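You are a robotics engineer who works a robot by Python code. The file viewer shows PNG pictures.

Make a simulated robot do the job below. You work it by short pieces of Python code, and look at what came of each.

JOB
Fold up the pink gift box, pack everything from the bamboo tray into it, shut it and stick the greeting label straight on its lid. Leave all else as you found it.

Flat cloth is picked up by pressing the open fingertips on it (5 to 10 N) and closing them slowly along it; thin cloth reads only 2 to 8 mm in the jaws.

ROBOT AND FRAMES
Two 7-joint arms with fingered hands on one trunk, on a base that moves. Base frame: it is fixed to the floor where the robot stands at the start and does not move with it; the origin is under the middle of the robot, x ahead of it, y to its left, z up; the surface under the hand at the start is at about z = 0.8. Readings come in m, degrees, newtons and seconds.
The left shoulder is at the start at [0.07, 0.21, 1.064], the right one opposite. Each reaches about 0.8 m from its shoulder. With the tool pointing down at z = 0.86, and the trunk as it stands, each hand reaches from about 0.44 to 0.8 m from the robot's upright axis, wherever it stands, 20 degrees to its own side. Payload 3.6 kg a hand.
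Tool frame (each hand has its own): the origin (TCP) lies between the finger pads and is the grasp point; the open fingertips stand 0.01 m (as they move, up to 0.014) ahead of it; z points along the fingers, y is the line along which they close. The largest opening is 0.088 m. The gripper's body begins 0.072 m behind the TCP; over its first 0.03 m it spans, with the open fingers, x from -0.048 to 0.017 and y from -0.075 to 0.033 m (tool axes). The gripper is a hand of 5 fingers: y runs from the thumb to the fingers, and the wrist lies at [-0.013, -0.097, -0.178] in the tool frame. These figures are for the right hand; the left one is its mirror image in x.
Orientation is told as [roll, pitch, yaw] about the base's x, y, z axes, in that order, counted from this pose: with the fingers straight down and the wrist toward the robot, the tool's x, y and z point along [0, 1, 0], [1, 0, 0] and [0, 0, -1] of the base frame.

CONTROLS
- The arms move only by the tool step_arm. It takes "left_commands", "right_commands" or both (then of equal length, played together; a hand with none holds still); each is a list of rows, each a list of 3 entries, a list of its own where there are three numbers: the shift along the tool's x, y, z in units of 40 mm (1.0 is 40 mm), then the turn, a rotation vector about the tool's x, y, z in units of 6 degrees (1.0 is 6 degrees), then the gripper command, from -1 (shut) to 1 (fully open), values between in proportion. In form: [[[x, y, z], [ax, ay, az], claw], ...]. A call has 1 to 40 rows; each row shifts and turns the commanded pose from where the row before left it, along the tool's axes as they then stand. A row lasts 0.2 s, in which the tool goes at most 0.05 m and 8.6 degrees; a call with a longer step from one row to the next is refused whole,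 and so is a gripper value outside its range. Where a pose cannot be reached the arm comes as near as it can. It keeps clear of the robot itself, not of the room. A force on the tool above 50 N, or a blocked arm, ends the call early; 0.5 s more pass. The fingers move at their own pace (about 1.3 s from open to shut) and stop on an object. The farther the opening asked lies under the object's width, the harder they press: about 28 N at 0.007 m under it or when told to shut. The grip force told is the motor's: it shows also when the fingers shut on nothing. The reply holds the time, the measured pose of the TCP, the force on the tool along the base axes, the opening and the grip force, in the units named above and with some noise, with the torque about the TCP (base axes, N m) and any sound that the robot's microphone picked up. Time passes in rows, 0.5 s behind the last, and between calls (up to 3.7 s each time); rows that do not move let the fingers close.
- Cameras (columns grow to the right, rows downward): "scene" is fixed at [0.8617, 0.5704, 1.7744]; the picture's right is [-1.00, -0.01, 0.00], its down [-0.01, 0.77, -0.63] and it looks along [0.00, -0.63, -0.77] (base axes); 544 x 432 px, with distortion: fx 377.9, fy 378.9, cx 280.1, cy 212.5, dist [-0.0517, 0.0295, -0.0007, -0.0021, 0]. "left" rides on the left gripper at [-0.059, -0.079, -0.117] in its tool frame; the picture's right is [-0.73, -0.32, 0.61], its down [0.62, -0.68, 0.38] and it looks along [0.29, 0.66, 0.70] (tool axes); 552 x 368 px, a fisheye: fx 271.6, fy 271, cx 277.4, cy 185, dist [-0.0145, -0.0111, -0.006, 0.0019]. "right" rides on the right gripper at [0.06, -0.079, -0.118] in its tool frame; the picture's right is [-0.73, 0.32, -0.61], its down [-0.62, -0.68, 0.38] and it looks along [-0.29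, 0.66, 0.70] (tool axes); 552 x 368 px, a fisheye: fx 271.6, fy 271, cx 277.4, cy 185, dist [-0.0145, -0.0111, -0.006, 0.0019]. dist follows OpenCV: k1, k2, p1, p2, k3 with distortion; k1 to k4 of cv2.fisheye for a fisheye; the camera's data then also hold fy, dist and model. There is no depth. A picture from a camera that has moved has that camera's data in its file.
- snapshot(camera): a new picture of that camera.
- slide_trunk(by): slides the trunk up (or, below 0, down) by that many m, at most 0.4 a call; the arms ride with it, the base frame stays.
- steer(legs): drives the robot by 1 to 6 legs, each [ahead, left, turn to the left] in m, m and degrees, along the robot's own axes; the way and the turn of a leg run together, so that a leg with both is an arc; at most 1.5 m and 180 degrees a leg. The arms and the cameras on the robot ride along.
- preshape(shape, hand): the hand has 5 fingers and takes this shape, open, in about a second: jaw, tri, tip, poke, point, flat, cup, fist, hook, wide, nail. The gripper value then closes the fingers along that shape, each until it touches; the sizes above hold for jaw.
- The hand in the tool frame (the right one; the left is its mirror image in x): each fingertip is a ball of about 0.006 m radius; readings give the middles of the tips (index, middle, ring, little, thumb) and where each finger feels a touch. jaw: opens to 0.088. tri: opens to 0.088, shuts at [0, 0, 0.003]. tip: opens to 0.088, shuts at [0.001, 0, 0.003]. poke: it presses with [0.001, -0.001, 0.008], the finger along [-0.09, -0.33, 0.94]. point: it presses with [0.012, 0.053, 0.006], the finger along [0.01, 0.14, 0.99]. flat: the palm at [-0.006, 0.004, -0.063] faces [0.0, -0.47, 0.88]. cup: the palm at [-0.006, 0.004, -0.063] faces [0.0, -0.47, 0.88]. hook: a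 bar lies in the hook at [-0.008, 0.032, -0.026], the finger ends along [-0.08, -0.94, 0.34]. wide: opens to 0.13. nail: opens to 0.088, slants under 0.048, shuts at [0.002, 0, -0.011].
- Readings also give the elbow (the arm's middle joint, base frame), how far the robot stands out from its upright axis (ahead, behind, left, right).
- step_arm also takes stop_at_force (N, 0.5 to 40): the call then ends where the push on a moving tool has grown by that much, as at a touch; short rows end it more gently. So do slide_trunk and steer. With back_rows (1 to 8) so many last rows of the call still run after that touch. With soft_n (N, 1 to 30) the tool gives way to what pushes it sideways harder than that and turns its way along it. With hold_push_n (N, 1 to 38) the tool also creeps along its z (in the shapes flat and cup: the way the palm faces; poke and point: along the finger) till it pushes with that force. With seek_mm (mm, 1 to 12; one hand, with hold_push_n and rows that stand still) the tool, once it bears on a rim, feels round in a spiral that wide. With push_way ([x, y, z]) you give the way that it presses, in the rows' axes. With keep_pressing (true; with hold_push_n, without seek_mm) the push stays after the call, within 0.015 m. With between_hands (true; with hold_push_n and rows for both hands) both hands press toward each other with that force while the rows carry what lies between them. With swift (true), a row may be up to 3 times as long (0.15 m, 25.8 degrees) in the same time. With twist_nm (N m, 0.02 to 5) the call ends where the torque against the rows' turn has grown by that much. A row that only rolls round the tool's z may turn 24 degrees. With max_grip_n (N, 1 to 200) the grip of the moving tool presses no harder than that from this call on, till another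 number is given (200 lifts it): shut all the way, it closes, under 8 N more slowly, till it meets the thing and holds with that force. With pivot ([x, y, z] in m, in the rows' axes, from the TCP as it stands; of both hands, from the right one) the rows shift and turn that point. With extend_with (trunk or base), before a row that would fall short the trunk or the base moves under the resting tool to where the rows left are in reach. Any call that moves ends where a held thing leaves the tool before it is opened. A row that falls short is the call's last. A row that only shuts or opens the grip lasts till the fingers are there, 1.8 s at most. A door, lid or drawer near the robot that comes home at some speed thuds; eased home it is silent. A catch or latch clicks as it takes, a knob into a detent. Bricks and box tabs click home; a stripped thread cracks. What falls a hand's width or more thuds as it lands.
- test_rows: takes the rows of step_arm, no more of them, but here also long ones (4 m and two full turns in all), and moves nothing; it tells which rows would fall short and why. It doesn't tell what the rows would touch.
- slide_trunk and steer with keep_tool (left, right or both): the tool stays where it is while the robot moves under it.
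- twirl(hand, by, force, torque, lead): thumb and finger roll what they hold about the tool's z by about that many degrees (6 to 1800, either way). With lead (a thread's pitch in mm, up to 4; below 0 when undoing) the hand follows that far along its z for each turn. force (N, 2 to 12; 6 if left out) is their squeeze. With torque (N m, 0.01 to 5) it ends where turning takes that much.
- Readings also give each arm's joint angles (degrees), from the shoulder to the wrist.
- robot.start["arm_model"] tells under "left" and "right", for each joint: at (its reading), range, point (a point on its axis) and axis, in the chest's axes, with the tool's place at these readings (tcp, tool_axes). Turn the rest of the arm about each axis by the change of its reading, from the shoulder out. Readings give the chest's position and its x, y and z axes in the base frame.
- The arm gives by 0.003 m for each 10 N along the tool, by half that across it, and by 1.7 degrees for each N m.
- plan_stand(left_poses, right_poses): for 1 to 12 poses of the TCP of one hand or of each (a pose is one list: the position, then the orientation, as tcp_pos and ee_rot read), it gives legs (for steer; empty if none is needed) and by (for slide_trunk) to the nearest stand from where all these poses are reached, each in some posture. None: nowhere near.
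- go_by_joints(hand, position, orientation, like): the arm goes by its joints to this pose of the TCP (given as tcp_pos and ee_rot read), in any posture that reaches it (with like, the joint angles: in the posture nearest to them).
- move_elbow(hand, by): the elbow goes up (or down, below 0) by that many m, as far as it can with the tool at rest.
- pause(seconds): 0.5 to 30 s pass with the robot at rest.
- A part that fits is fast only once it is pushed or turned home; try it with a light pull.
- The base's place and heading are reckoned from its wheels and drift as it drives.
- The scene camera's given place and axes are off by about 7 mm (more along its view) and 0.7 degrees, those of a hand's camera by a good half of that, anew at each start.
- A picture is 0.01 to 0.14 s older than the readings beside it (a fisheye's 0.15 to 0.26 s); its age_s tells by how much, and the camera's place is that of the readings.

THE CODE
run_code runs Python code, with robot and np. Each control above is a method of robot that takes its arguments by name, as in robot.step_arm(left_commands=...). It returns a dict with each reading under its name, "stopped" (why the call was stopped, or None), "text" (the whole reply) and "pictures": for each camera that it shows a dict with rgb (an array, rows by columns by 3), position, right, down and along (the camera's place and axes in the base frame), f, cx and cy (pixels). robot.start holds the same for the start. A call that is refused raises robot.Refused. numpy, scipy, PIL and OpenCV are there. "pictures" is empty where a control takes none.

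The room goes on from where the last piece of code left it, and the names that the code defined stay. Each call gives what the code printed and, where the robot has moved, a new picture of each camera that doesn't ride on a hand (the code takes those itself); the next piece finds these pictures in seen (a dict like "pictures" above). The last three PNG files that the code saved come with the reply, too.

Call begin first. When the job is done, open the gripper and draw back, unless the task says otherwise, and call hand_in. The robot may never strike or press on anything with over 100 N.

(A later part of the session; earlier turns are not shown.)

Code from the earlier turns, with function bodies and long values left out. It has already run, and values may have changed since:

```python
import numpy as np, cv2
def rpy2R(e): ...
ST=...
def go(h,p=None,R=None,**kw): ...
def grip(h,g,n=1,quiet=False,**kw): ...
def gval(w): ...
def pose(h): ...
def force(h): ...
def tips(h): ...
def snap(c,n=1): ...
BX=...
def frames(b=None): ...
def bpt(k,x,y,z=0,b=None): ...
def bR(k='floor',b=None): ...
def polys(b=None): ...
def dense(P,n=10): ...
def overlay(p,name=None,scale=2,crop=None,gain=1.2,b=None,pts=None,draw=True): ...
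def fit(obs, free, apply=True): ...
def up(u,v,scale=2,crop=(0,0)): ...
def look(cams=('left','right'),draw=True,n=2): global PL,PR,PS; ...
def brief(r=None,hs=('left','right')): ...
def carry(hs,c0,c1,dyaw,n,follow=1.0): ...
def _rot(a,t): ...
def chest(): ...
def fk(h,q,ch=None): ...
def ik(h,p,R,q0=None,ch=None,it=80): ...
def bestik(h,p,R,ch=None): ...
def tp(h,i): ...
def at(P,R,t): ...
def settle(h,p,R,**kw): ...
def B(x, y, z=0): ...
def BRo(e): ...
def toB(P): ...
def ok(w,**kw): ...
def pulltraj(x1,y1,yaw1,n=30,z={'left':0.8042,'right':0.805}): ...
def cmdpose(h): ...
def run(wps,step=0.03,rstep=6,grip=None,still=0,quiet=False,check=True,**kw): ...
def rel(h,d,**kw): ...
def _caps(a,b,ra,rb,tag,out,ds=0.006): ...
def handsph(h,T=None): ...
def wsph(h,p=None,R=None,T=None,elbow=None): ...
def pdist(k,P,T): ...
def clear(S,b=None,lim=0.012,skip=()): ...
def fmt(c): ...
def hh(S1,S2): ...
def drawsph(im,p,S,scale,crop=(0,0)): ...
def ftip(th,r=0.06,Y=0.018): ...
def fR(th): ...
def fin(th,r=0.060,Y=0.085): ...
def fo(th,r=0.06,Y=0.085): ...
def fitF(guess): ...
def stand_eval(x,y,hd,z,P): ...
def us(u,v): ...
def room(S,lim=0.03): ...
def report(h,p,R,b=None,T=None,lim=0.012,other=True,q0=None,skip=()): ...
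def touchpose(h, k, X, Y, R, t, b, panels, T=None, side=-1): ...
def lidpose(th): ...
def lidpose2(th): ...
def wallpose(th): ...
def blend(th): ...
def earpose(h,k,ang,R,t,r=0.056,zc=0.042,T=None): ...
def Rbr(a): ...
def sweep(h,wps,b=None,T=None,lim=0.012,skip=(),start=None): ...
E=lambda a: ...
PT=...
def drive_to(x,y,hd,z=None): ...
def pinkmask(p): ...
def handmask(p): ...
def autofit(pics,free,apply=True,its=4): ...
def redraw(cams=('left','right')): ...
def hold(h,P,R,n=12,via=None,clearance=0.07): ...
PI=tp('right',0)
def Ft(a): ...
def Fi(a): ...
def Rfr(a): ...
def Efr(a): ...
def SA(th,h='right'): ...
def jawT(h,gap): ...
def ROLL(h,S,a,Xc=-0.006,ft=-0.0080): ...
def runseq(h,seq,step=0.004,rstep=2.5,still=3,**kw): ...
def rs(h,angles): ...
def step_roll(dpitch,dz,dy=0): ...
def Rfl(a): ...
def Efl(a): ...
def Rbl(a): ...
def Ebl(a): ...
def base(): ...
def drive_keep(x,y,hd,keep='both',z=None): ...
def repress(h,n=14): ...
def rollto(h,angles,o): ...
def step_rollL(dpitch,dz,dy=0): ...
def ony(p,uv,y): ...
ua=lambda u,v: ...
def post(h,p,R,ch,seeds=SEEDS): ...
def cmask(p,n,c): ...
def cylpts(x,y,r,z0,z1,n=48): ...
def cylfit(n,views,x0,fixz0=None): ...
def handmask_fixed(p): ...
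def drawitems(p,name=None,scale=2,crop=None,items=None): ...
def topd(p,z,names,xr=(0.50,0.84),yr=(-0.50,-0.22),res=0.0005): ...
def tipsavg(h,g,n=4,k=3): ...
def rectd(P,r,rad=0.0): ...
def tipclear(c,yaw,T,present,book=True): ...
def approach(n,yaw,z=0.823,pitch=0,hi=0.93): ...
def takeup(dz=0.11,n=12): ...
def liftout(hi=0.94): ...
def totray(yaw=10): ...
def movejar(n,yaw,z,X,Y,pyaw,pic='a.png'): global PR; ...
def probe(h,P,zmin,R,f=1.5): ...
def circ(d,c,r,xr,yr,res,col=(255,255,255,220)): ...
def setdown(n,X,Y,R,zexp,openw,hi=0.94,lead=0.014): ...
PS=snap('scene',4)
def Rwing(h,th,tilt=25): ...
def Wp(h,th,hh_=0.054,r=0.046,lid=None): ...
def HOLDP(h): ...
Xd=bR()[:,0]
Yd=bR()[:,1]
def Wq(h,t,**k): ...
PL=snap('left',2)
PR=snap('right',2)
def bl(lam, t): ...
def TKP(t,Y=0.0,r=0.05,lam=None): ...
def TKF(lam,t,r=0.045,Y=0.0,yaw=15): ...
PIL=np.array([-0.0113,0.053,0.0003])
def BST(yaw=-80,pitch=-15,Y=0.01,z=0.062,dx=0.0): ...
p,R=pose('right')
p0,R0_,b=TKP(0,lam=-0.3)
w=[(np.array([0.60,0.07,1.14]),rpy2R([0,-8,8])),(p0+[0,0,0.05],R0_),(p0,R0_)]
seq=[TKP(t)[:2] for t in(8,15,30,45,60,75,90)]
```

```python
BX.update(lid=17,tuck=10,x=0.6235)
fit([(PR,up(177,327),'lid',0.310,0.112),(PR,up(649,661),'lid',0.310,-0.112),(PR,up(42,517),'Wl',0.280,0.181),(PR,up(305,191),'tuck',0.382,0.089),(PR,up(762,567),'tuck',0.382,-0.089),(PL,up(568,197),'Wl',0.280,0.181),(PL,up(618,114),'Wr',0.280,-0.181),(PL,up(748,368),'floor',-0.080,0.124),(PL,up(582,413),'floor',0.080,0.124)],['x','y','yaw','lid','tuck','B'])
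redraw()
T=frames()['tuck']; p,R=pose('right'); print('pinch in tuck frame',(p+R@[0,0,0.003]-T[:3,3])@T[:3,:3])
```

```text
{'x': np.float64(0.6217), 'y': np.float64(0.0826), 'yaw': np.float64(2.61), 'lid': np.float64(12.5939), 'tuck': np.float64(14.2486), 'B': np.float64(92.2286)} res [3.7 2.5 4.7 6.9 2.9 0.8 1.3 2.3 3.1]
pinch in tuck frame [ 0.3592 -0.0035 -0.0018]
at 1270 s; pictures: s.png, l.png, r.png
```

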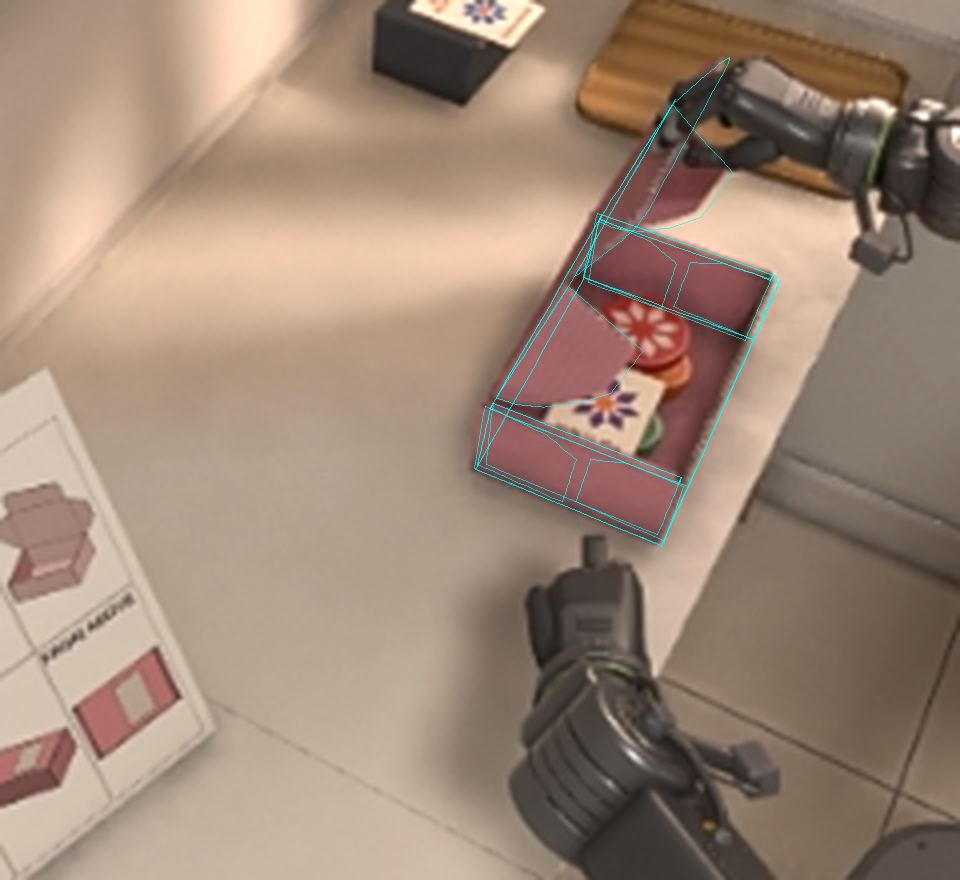

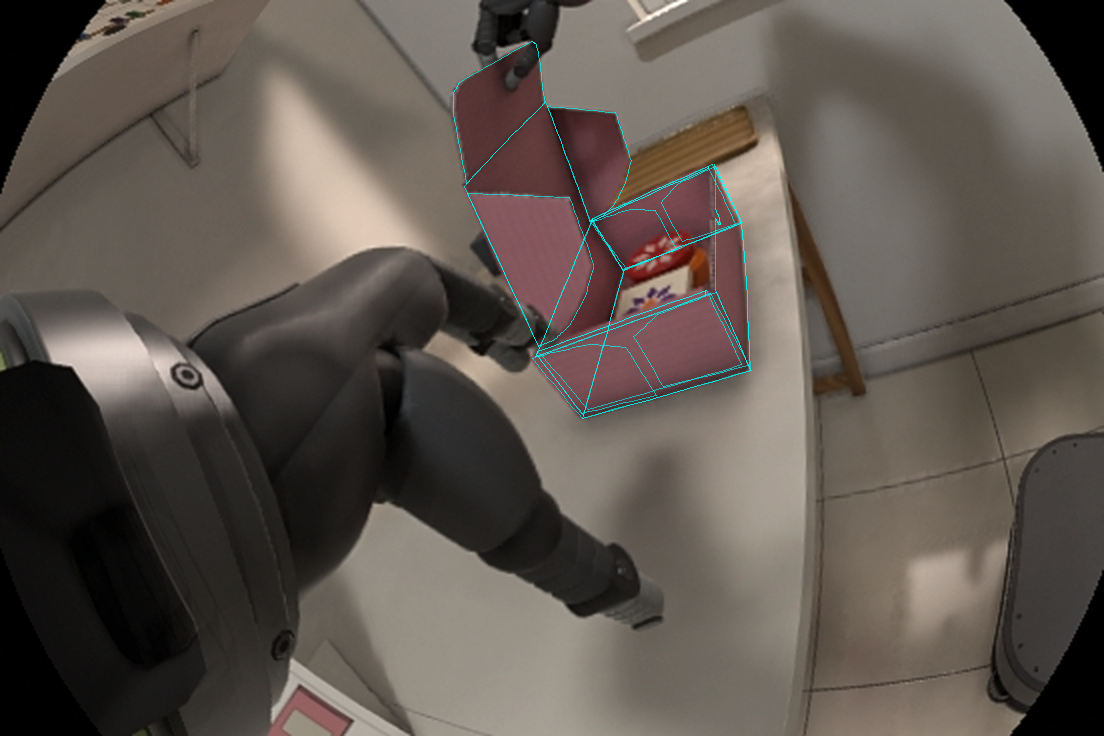

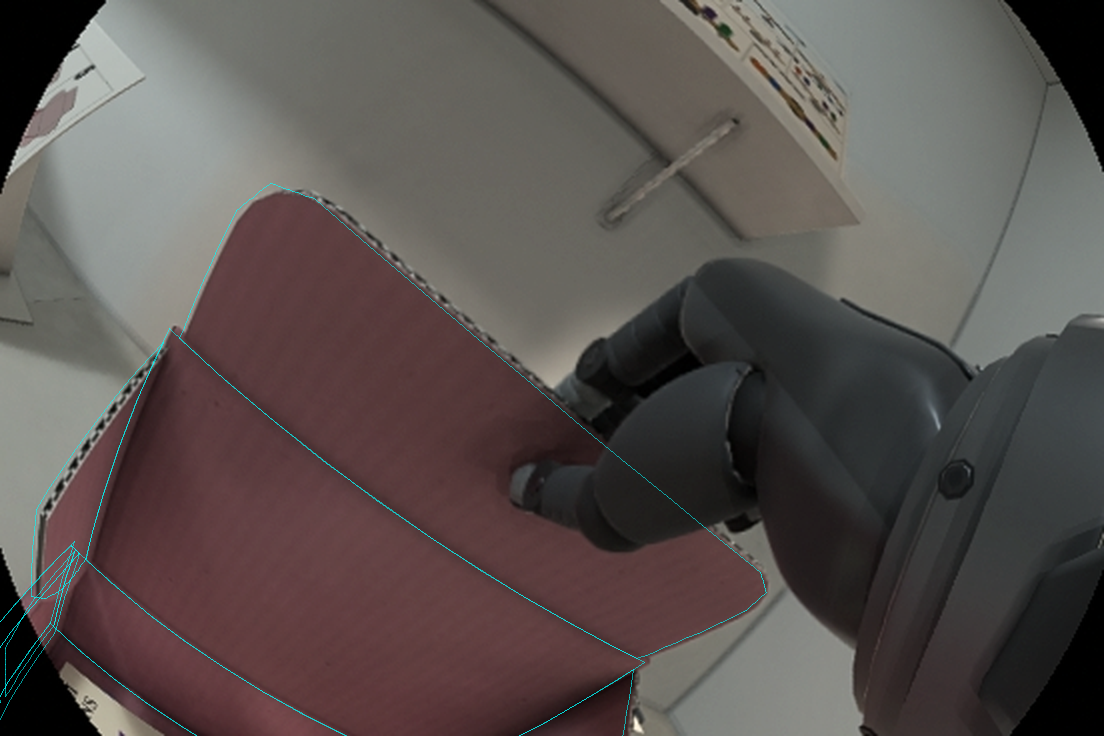

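```python
BX.update(B=89,lid=15.8)
def TK2(lam,t,pitch,r=0.049):
    b=bl(lam,t); R=BRo([0,pitch,0]); return at(bpt('tuck',0.310+r,-0.002,0,b),R,[0,0,0.003])
for a in((6,22,-48),(1,36,-50),(0,48,-54),(1,58,-58)):
    r=run({'right':[TK2(*a)]},step=0.002,rstep=2,still=3,stop_at_force=14,max_grip_n=24)
    if r['stopped']: break
BX.update(bl(a[0],a[1]))
look()
```

```text
R [0.6592 0.0824 1.0791] [  0.1 -47.6   2.4] F [-1.  -1.1  1.9] gap 0.0 gf 24.5 elb [ 0.32 -0.19  1.18]
  * right_mean force: [-1.51, -0.69, 1.5]
  * right_touch: [[0.0091, 0.0081, -0.0166], [-0.0074, 0.0011, 0.0018], -, -, [0.0005, -0.0029, 0.003]]
  R [0.6661 0.0821 1.0771] [ -0.1 -49.9   2.7] F [-2.6 -0.9  8.1] gap 0.0 gf 24.1 elb [ 0.33 -0.19  1.17]
  * right_mean force: [-3.1, 0.41, 7.69]
  * right_touch: [[0.0091, -0.0004, 0.002], [-0.007, 0.0014, 0.0023], -, -, [0.0002, -0.003, 0.0035]]
  R [0.6612 0.084  1.073 ] [ -0.4 -54.4   2.9] F [-2.4 -0.3 12.1] gap 0.0 gf 24.0 elb [ 0.33 -0.19  1.16]
  * right_mean force: [-3.2, -0.05, 12.06]
  * right_touch: [[0.0068, 0.0004, 0.0026], [-0.0081, 0.0009, 0.0013], -, -, [0.0004, -0.0017, 0.0018]]
  R [0.6528 0.0827 1.0633] [ -0.6 -58.4   3.2] F [-2.7 -0.7 10. ] gap 0.0 gf 24.0 elb [ 0.32 -0.2   1.14]
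  * right_mean force: [-2.82, 0.38, 9.89]
  * right_touch: [[0.0068, -0.0003, 0.0032], [-0.0079, 0.0008, 0.0031], -, -, [0.0, -0.0033, 0.0023]]
at 1284 s; pictures: scene, s.png, l.png, r.png
```

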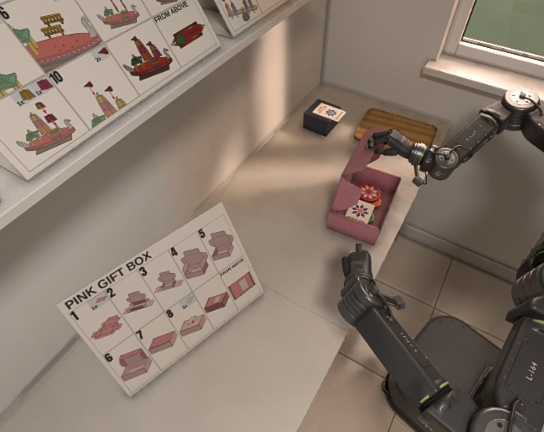

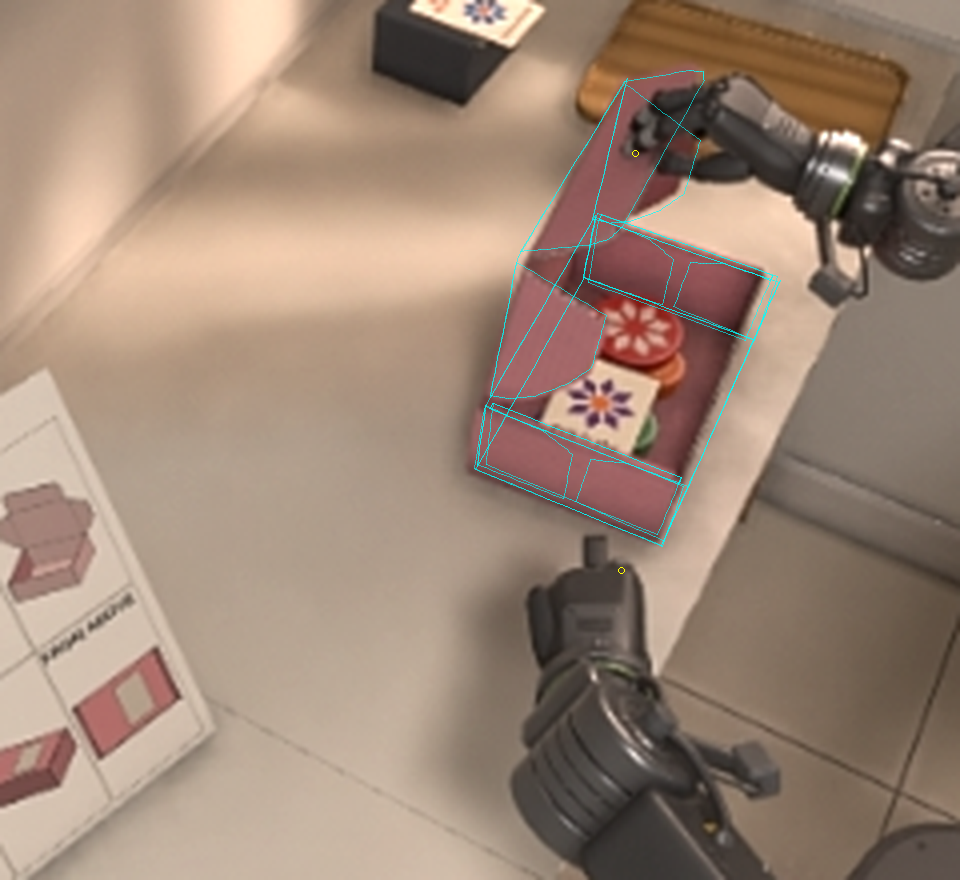

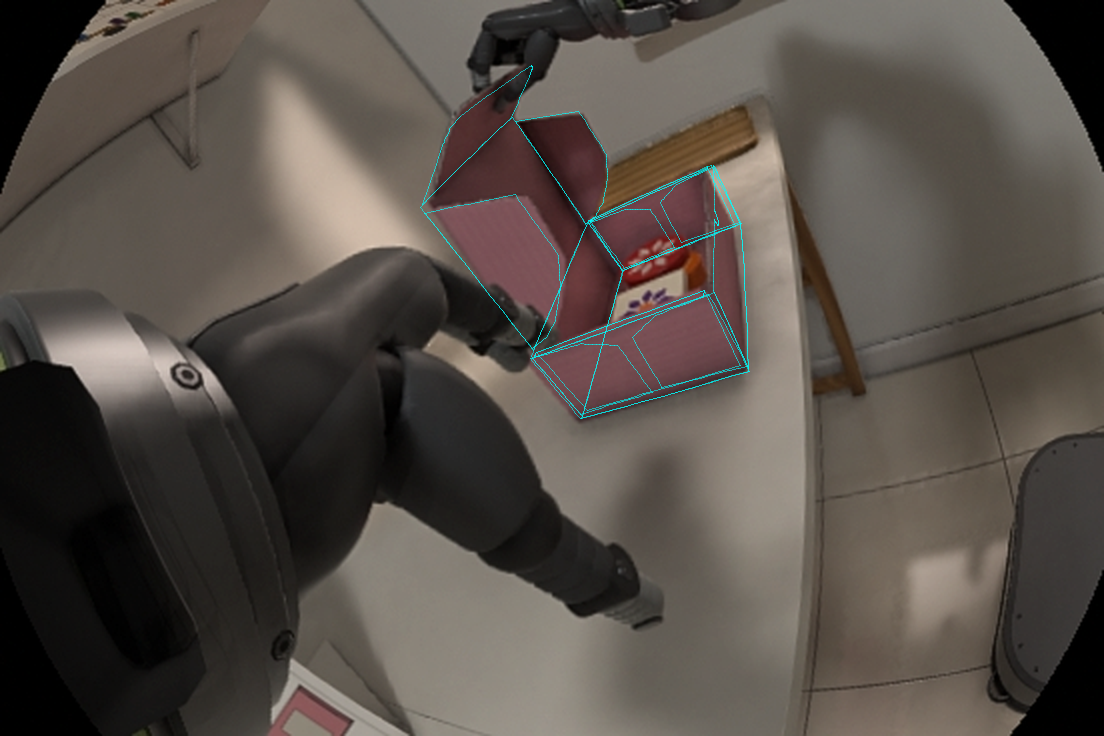

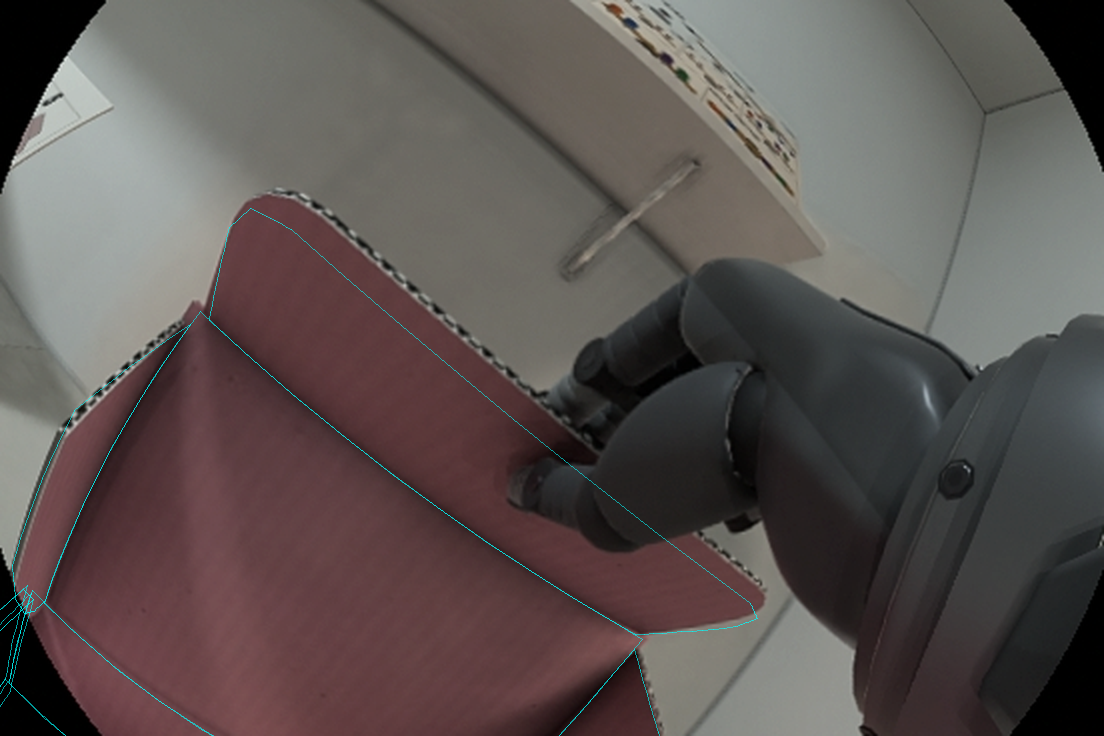

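```python
BX.update(x=0.6255,yaw=3.8)
for a in((4,70,-62),(7,82,-69),(8,93,-75)):
    r=run({'right':[TK2(*a)]},step=0.002,rstep=2,still=3,stop_at_force=8)
    if r['stopped']: break
BX.update(bl(a[0],a[1]))
PL1=snap('left',2); PR1=snap('right',2); overlay(PL1,'a.png',2); overlay(PR1,'b.png',2)
r=run({'right':[TK2(5,75,-66),TK2(3,58,-58)]},step=0.003,rstep=2,still=3)
```

```text
R [0.6443 0.0816 1.0512] [ -0.4 -62.1   4.1] F [-2.1 -1.1  8.2] gap 0.0 gf 24.0 elb [ 0.32 -0.2   1.13]
  * right_mean force: [-2.04, 0.73, 7.51]
  * right_touch: [[0.0083, -0.0004, 0.0044], [-0.0071, -0.0002, 0.0031], -, -, [0.0004, -0.0033, 0.0022]]
  R [0.6343 0.0806 1.0387] [ -0.2 -69.7   3.6] F [-3.  -0.7 11. ] gap 0.0 gf 24.3 elb [ 0.31 -0.21  1.06]
  * right_mean force: [-2.54, 0.16, 11.06]
  * right_touch: [[0.0076, 0.0, 0.0044], [-0.0059, 0.0013, 0.0067], -, -, [0.0, -0.0037, 0.0004]]
  R [0.6307 0.0803 1.029 ] [  0.1 -76.1   3.5] F [-1.7 -2.8 13.7] gap 0.0 gf 24.2 elb [ 0.3  -0.2   1.03]
  * right_mean force: [-3.1, -0.18, 14.36]
  * right_touch: [[0.007, 0.0012, 0.004], [-0.0048, 0.002, 0.0081], -, -, [0.0012, -0.0043, -0.0001]]
  R [0.6519 0.0829 1.0584] [  0.2 -57.3   3.7] F [ 0.  -1.3  0.6] gap 0.0 gf 24.3 elb [ 0.32 -0.2   1.08]
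  * right_mean force: [-0.04, -0.32, 0.43]
  * right_touch: [[0.0073, -0.0008, 0.0035], [-0.007, -0.0013, 0.0032], -, -, [0.0, -0.0036, 0.0022]]
at 1299 s; pictures: scene, a.png, b.png
```

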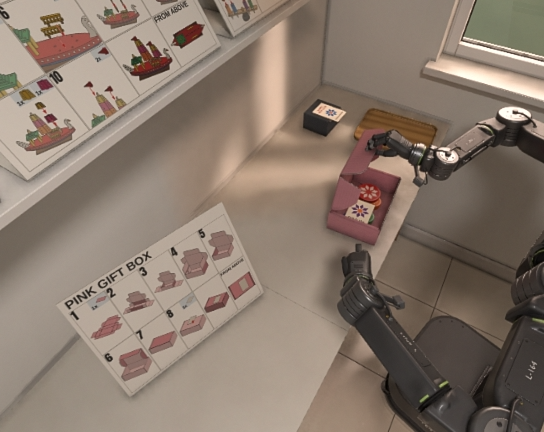

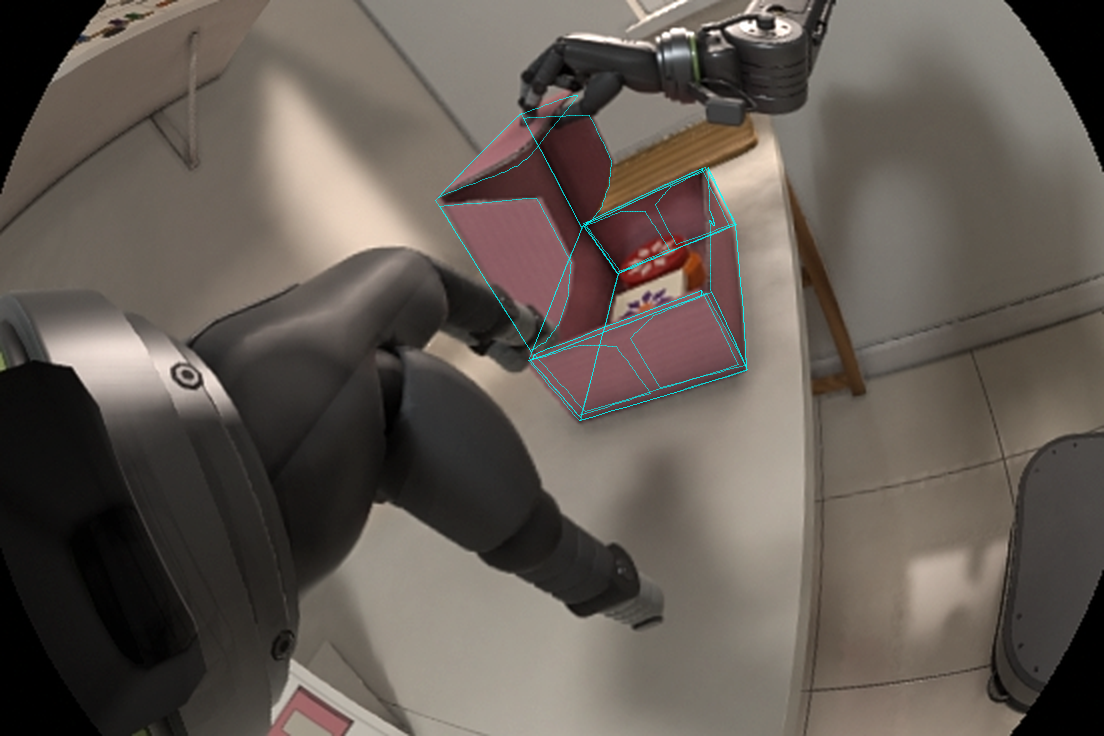

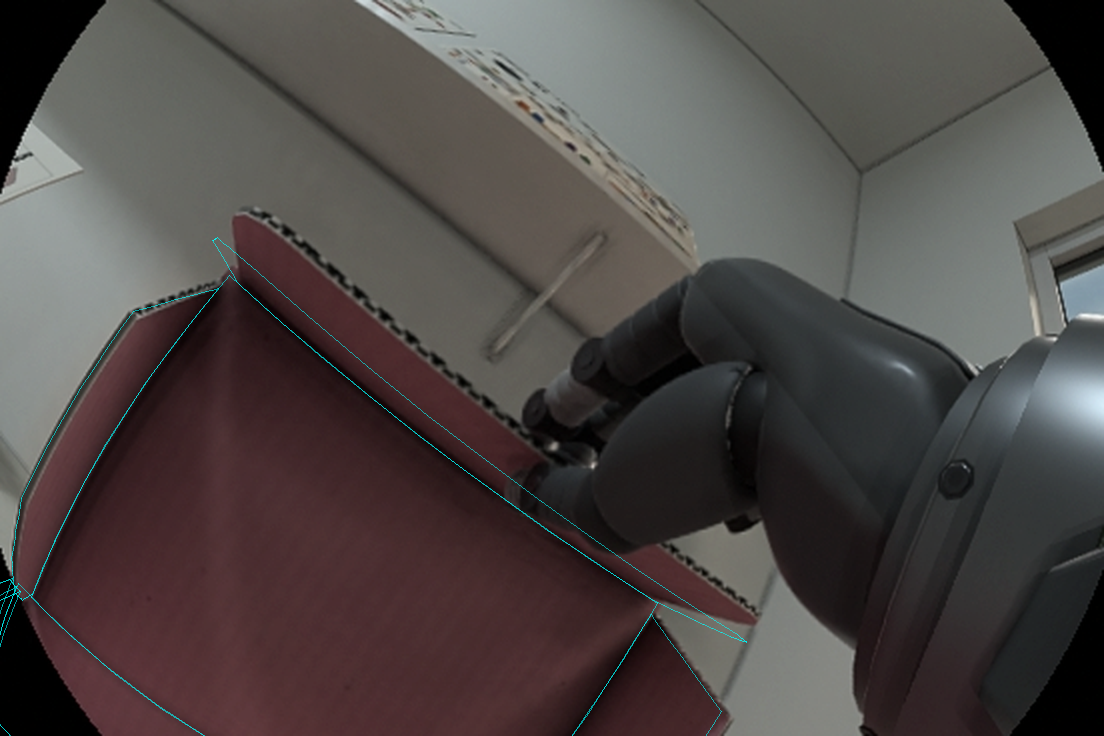

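```python
import inspect
import dis
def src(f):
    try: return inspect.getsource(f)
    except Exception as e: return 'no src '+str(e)
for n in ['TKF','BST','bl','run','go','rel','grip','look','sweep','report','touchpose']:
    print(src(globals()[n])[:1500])
BX['lid']=3; BX['tuck']=55
look(('left','right','scene')) if False else look()
p=snap('scene'); overlay(p,'scene_ov.png',scale=2)
print(pose('right'),pose('left'))
print(tips('right'))
```

```text
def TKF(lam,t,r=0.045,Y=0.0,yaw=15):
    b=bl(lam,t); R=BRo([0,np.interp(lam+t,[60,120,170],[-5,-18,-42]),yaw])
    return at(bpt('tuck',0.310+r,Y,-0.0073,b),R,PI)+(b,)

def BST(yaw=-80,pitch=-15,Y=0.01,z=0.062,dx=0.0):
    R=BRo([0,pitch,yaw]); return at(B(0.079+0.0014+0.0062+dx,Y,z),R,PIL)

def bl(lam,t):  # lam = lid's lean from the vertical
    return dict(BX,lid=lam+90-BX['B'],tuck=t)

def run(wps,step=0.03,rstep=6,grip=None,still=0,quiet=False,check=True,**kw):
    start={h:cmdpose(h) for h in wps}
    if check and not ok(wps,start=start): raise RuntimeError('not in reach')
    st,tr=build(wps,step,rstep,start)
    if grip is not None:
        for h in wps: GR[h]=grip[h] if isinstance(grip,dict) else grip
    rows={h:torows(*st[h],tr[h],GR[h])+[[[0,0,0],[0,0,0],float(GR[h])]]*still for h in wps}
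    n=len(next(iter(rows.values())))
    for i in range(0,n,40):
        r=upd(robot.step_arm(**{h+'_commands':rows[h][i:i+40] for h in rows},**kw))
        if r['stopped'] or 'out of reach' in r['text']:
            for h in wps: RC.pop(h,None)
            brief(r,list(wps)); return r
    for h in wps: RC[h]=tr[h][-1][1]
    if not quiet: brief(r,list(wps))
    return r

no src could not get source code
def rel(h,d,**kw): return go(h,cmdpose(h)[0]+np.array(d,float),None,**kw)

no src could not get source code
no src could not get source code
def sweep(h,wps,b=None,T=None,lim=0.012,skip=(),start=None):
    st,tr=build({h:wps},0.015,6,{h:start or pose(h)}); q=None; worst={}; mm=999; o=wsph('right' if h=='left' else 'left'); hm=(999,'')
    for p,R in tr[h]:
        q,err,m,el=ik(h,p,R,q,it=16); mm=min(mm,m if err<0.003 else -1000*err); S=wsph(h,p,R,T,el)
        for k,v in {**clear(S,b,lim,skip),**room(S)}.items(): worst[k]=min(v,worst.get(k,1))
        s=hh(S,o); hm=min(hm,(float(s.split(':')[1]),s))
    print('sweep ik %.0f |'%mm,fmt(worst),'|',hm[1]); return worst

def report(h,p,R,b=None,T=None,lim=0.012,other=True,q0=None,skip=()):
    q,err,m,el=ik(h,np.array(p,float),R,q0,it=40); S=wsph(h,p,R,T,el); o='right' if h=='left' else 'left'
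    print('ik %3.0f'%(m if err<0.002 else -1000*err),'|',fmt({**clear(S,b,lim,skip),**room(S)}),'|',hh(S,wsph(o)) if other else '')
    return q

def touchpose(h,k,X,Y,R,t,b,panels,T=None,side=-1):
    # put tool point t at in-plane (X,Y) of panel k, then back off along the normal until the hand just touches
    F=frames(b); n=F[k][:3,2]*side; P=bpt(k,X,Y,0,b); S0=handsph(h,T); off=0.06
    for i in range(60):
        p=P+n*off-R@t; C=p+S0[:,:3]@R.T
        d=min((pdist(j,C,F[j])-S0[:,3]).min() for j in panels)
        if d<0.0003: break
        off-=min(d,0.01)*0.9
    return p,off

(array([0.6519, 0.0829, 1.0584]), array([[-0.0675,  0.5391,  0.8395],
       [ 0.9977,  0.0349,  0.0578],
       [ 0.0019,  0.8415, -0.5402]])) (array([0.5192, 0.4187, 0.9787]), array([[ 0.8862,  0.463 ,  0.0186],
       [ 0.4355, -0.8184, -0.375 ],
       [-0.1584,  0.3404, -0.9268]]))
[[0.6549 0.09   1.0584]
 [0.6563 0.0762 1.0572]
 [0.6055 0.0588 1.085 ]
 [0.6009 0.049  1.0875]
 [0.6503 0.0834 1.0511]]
at 1303 s; pictures: l.png, r.png, scene_ov.png
```

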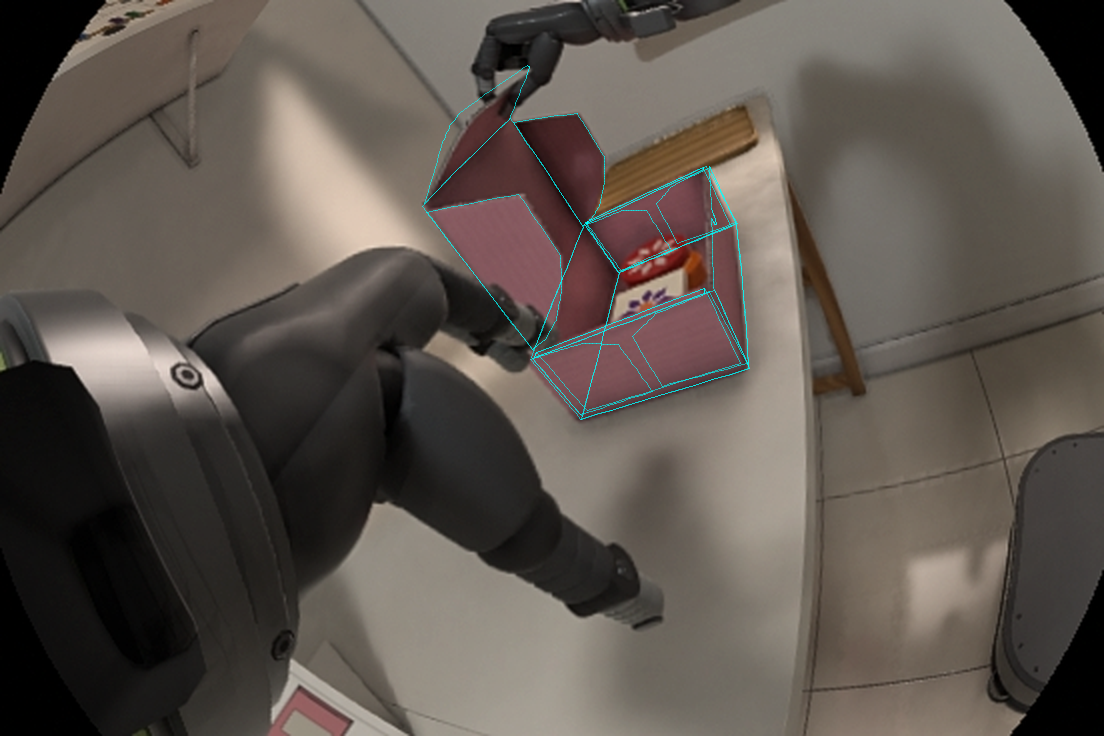

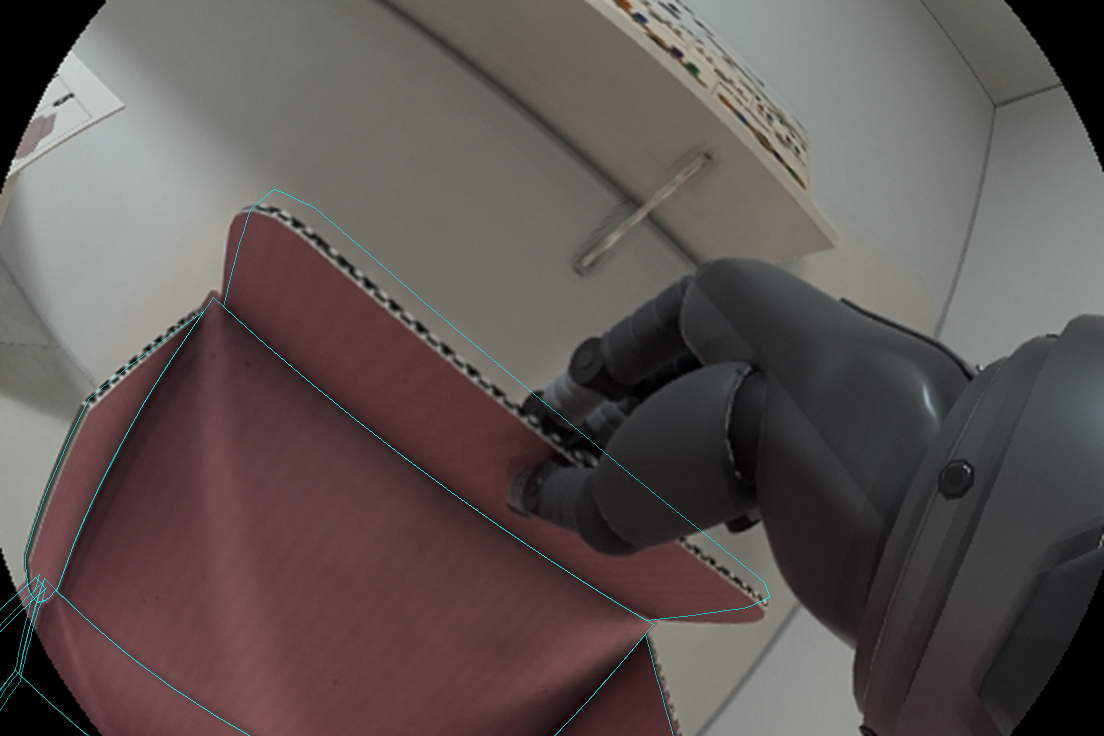

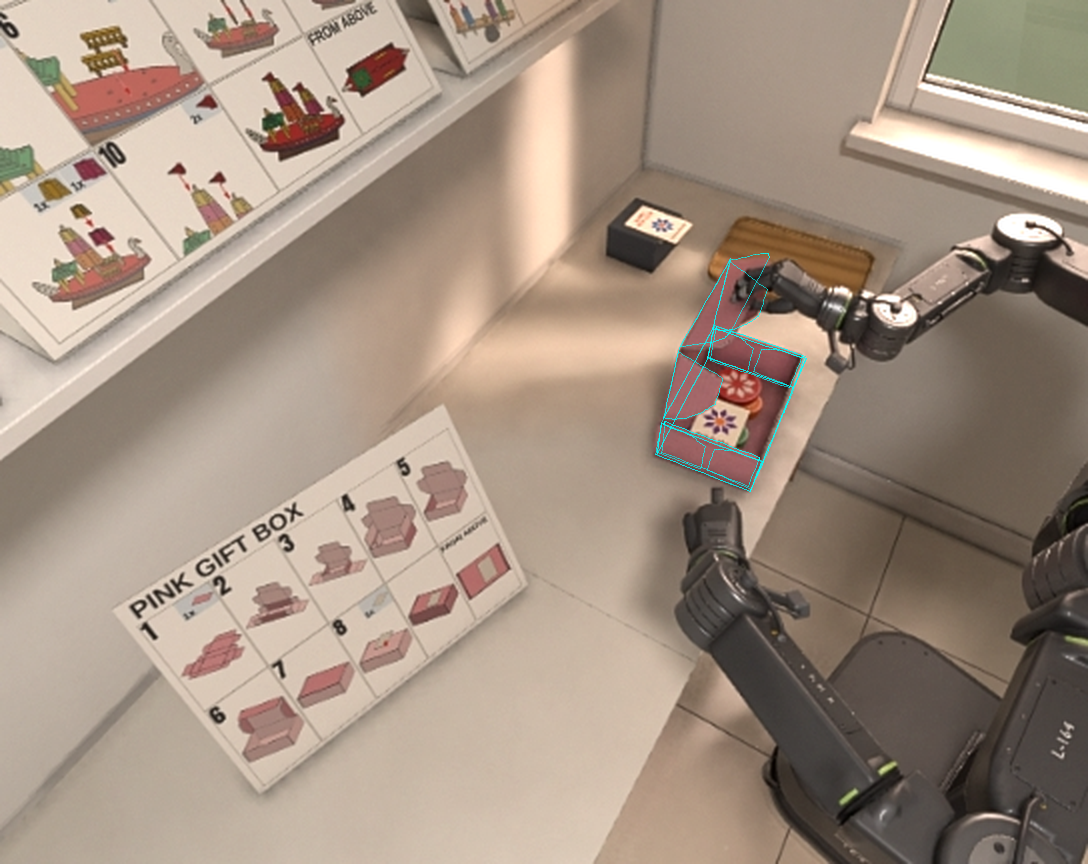

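```python
grip('right',gval(0.034),n=4)
p,R=pose('right')
print(force('right'))
go('right',p-R[:,2]*0.075+np.array([0,0,0.0]),R,step=0.012,stop_at_force=3)
look()
```

```text
R [0.6528 0.0829 1.0569] [  0.2 -57.3   3.7] F [ 1.  -0.9  0.4] gap 0.0339 gf 0.0 elb [ 0.32 -0.2   1.08]
  * right_mean force: [-0.33, -0.03, 0.57]
[ 0.9964 -0.9258  0.4   ]
  R [0.5898 0.0794 1.0991] [  0.2 -57.3   3.7] F [-0.7  0.4  0.9] gap 0.0339 gf 0.0 elb [ 0.3  -0.23  1.1 ]
at 1313 s; pictures: scene, s.png, l.png, r.png
```

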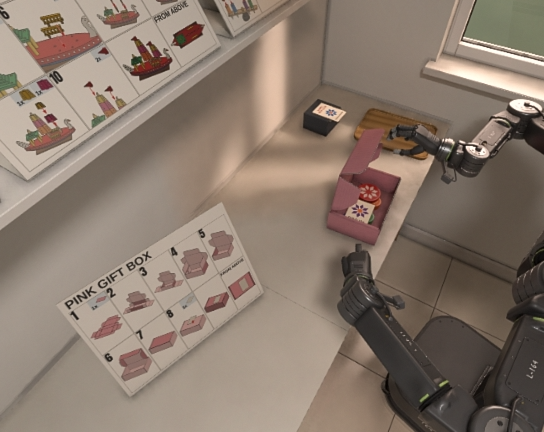

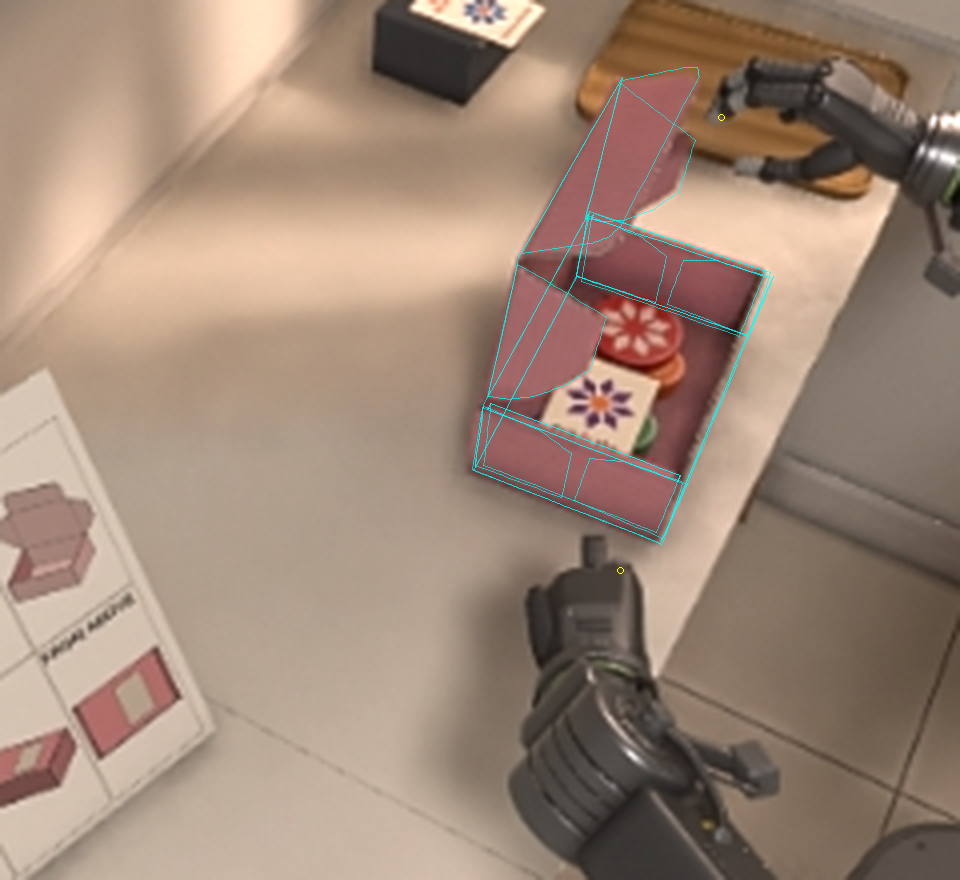

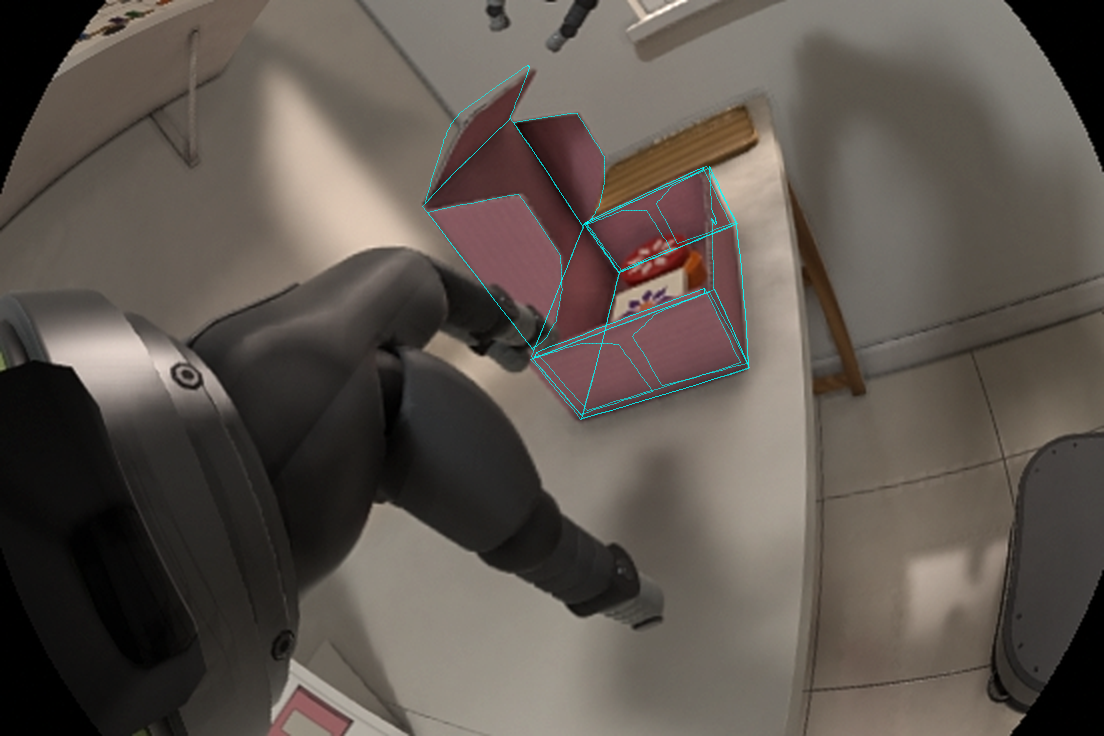

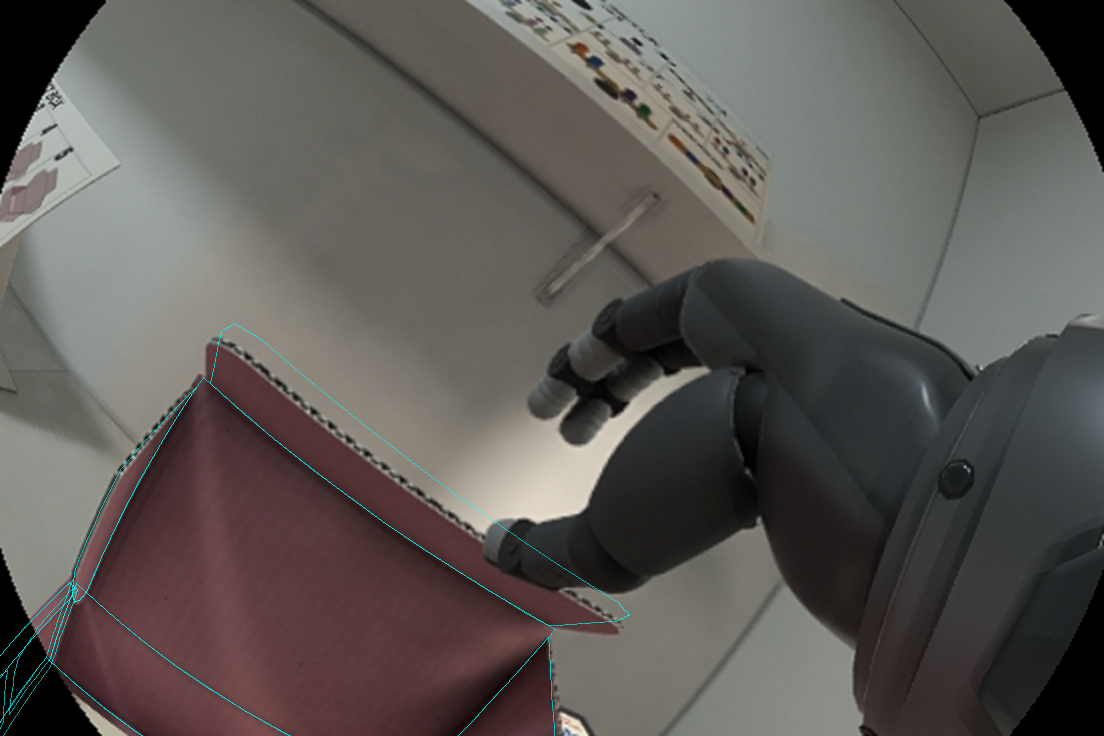

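```python
BX['tuck']=61
print(autofit([PL,PR],['x','y','yaw','lid','tuck']))
print({k:round(float(BX[k]),4) for k in ['x','y','yaw','lid','tuck','F','B']})
redraw()
print(PI,PIL); print(PT)
```

```text
{'x': 0.627, 'y': 0.0845, 'yaw': 4.0, 'lid': 3.9, 'tuck': 62.4} n [245, 46] med 0.67
None
{'x': 0.627, 'y': 0.0845, 'yaw': 4.0163, 'lid': 3.9397, 'tuck': 62.3781, 'F': 86.944, 'B': 89.0}
[ 0.0116  0.0521 -0.0004] [-0.0113  0.053   0.0003]
{'right': array([[ 0.0115,  0.0538,  0.0001],
       [-0.0076, -0.006 , -0.0474],
       [-0.0214, -0.0082, -0.0533],
       [-0.0311, -0.0084, -0.0554],
       [ 0.0153,  0.0256, -0.0233]]), 'left': array([[-0.0115,  0.0538,  0.0001],
       [ 0.0076, -0.006 , -0.0474],
       [ 0.0214, -0.0082, -0.0533],
       [ 0.0311, -0.0084, -0.0554],
       [-0.0153,  0.0256, -0.0233]])}
at 1313 s; pictures: s.png, l.png, r.png
```

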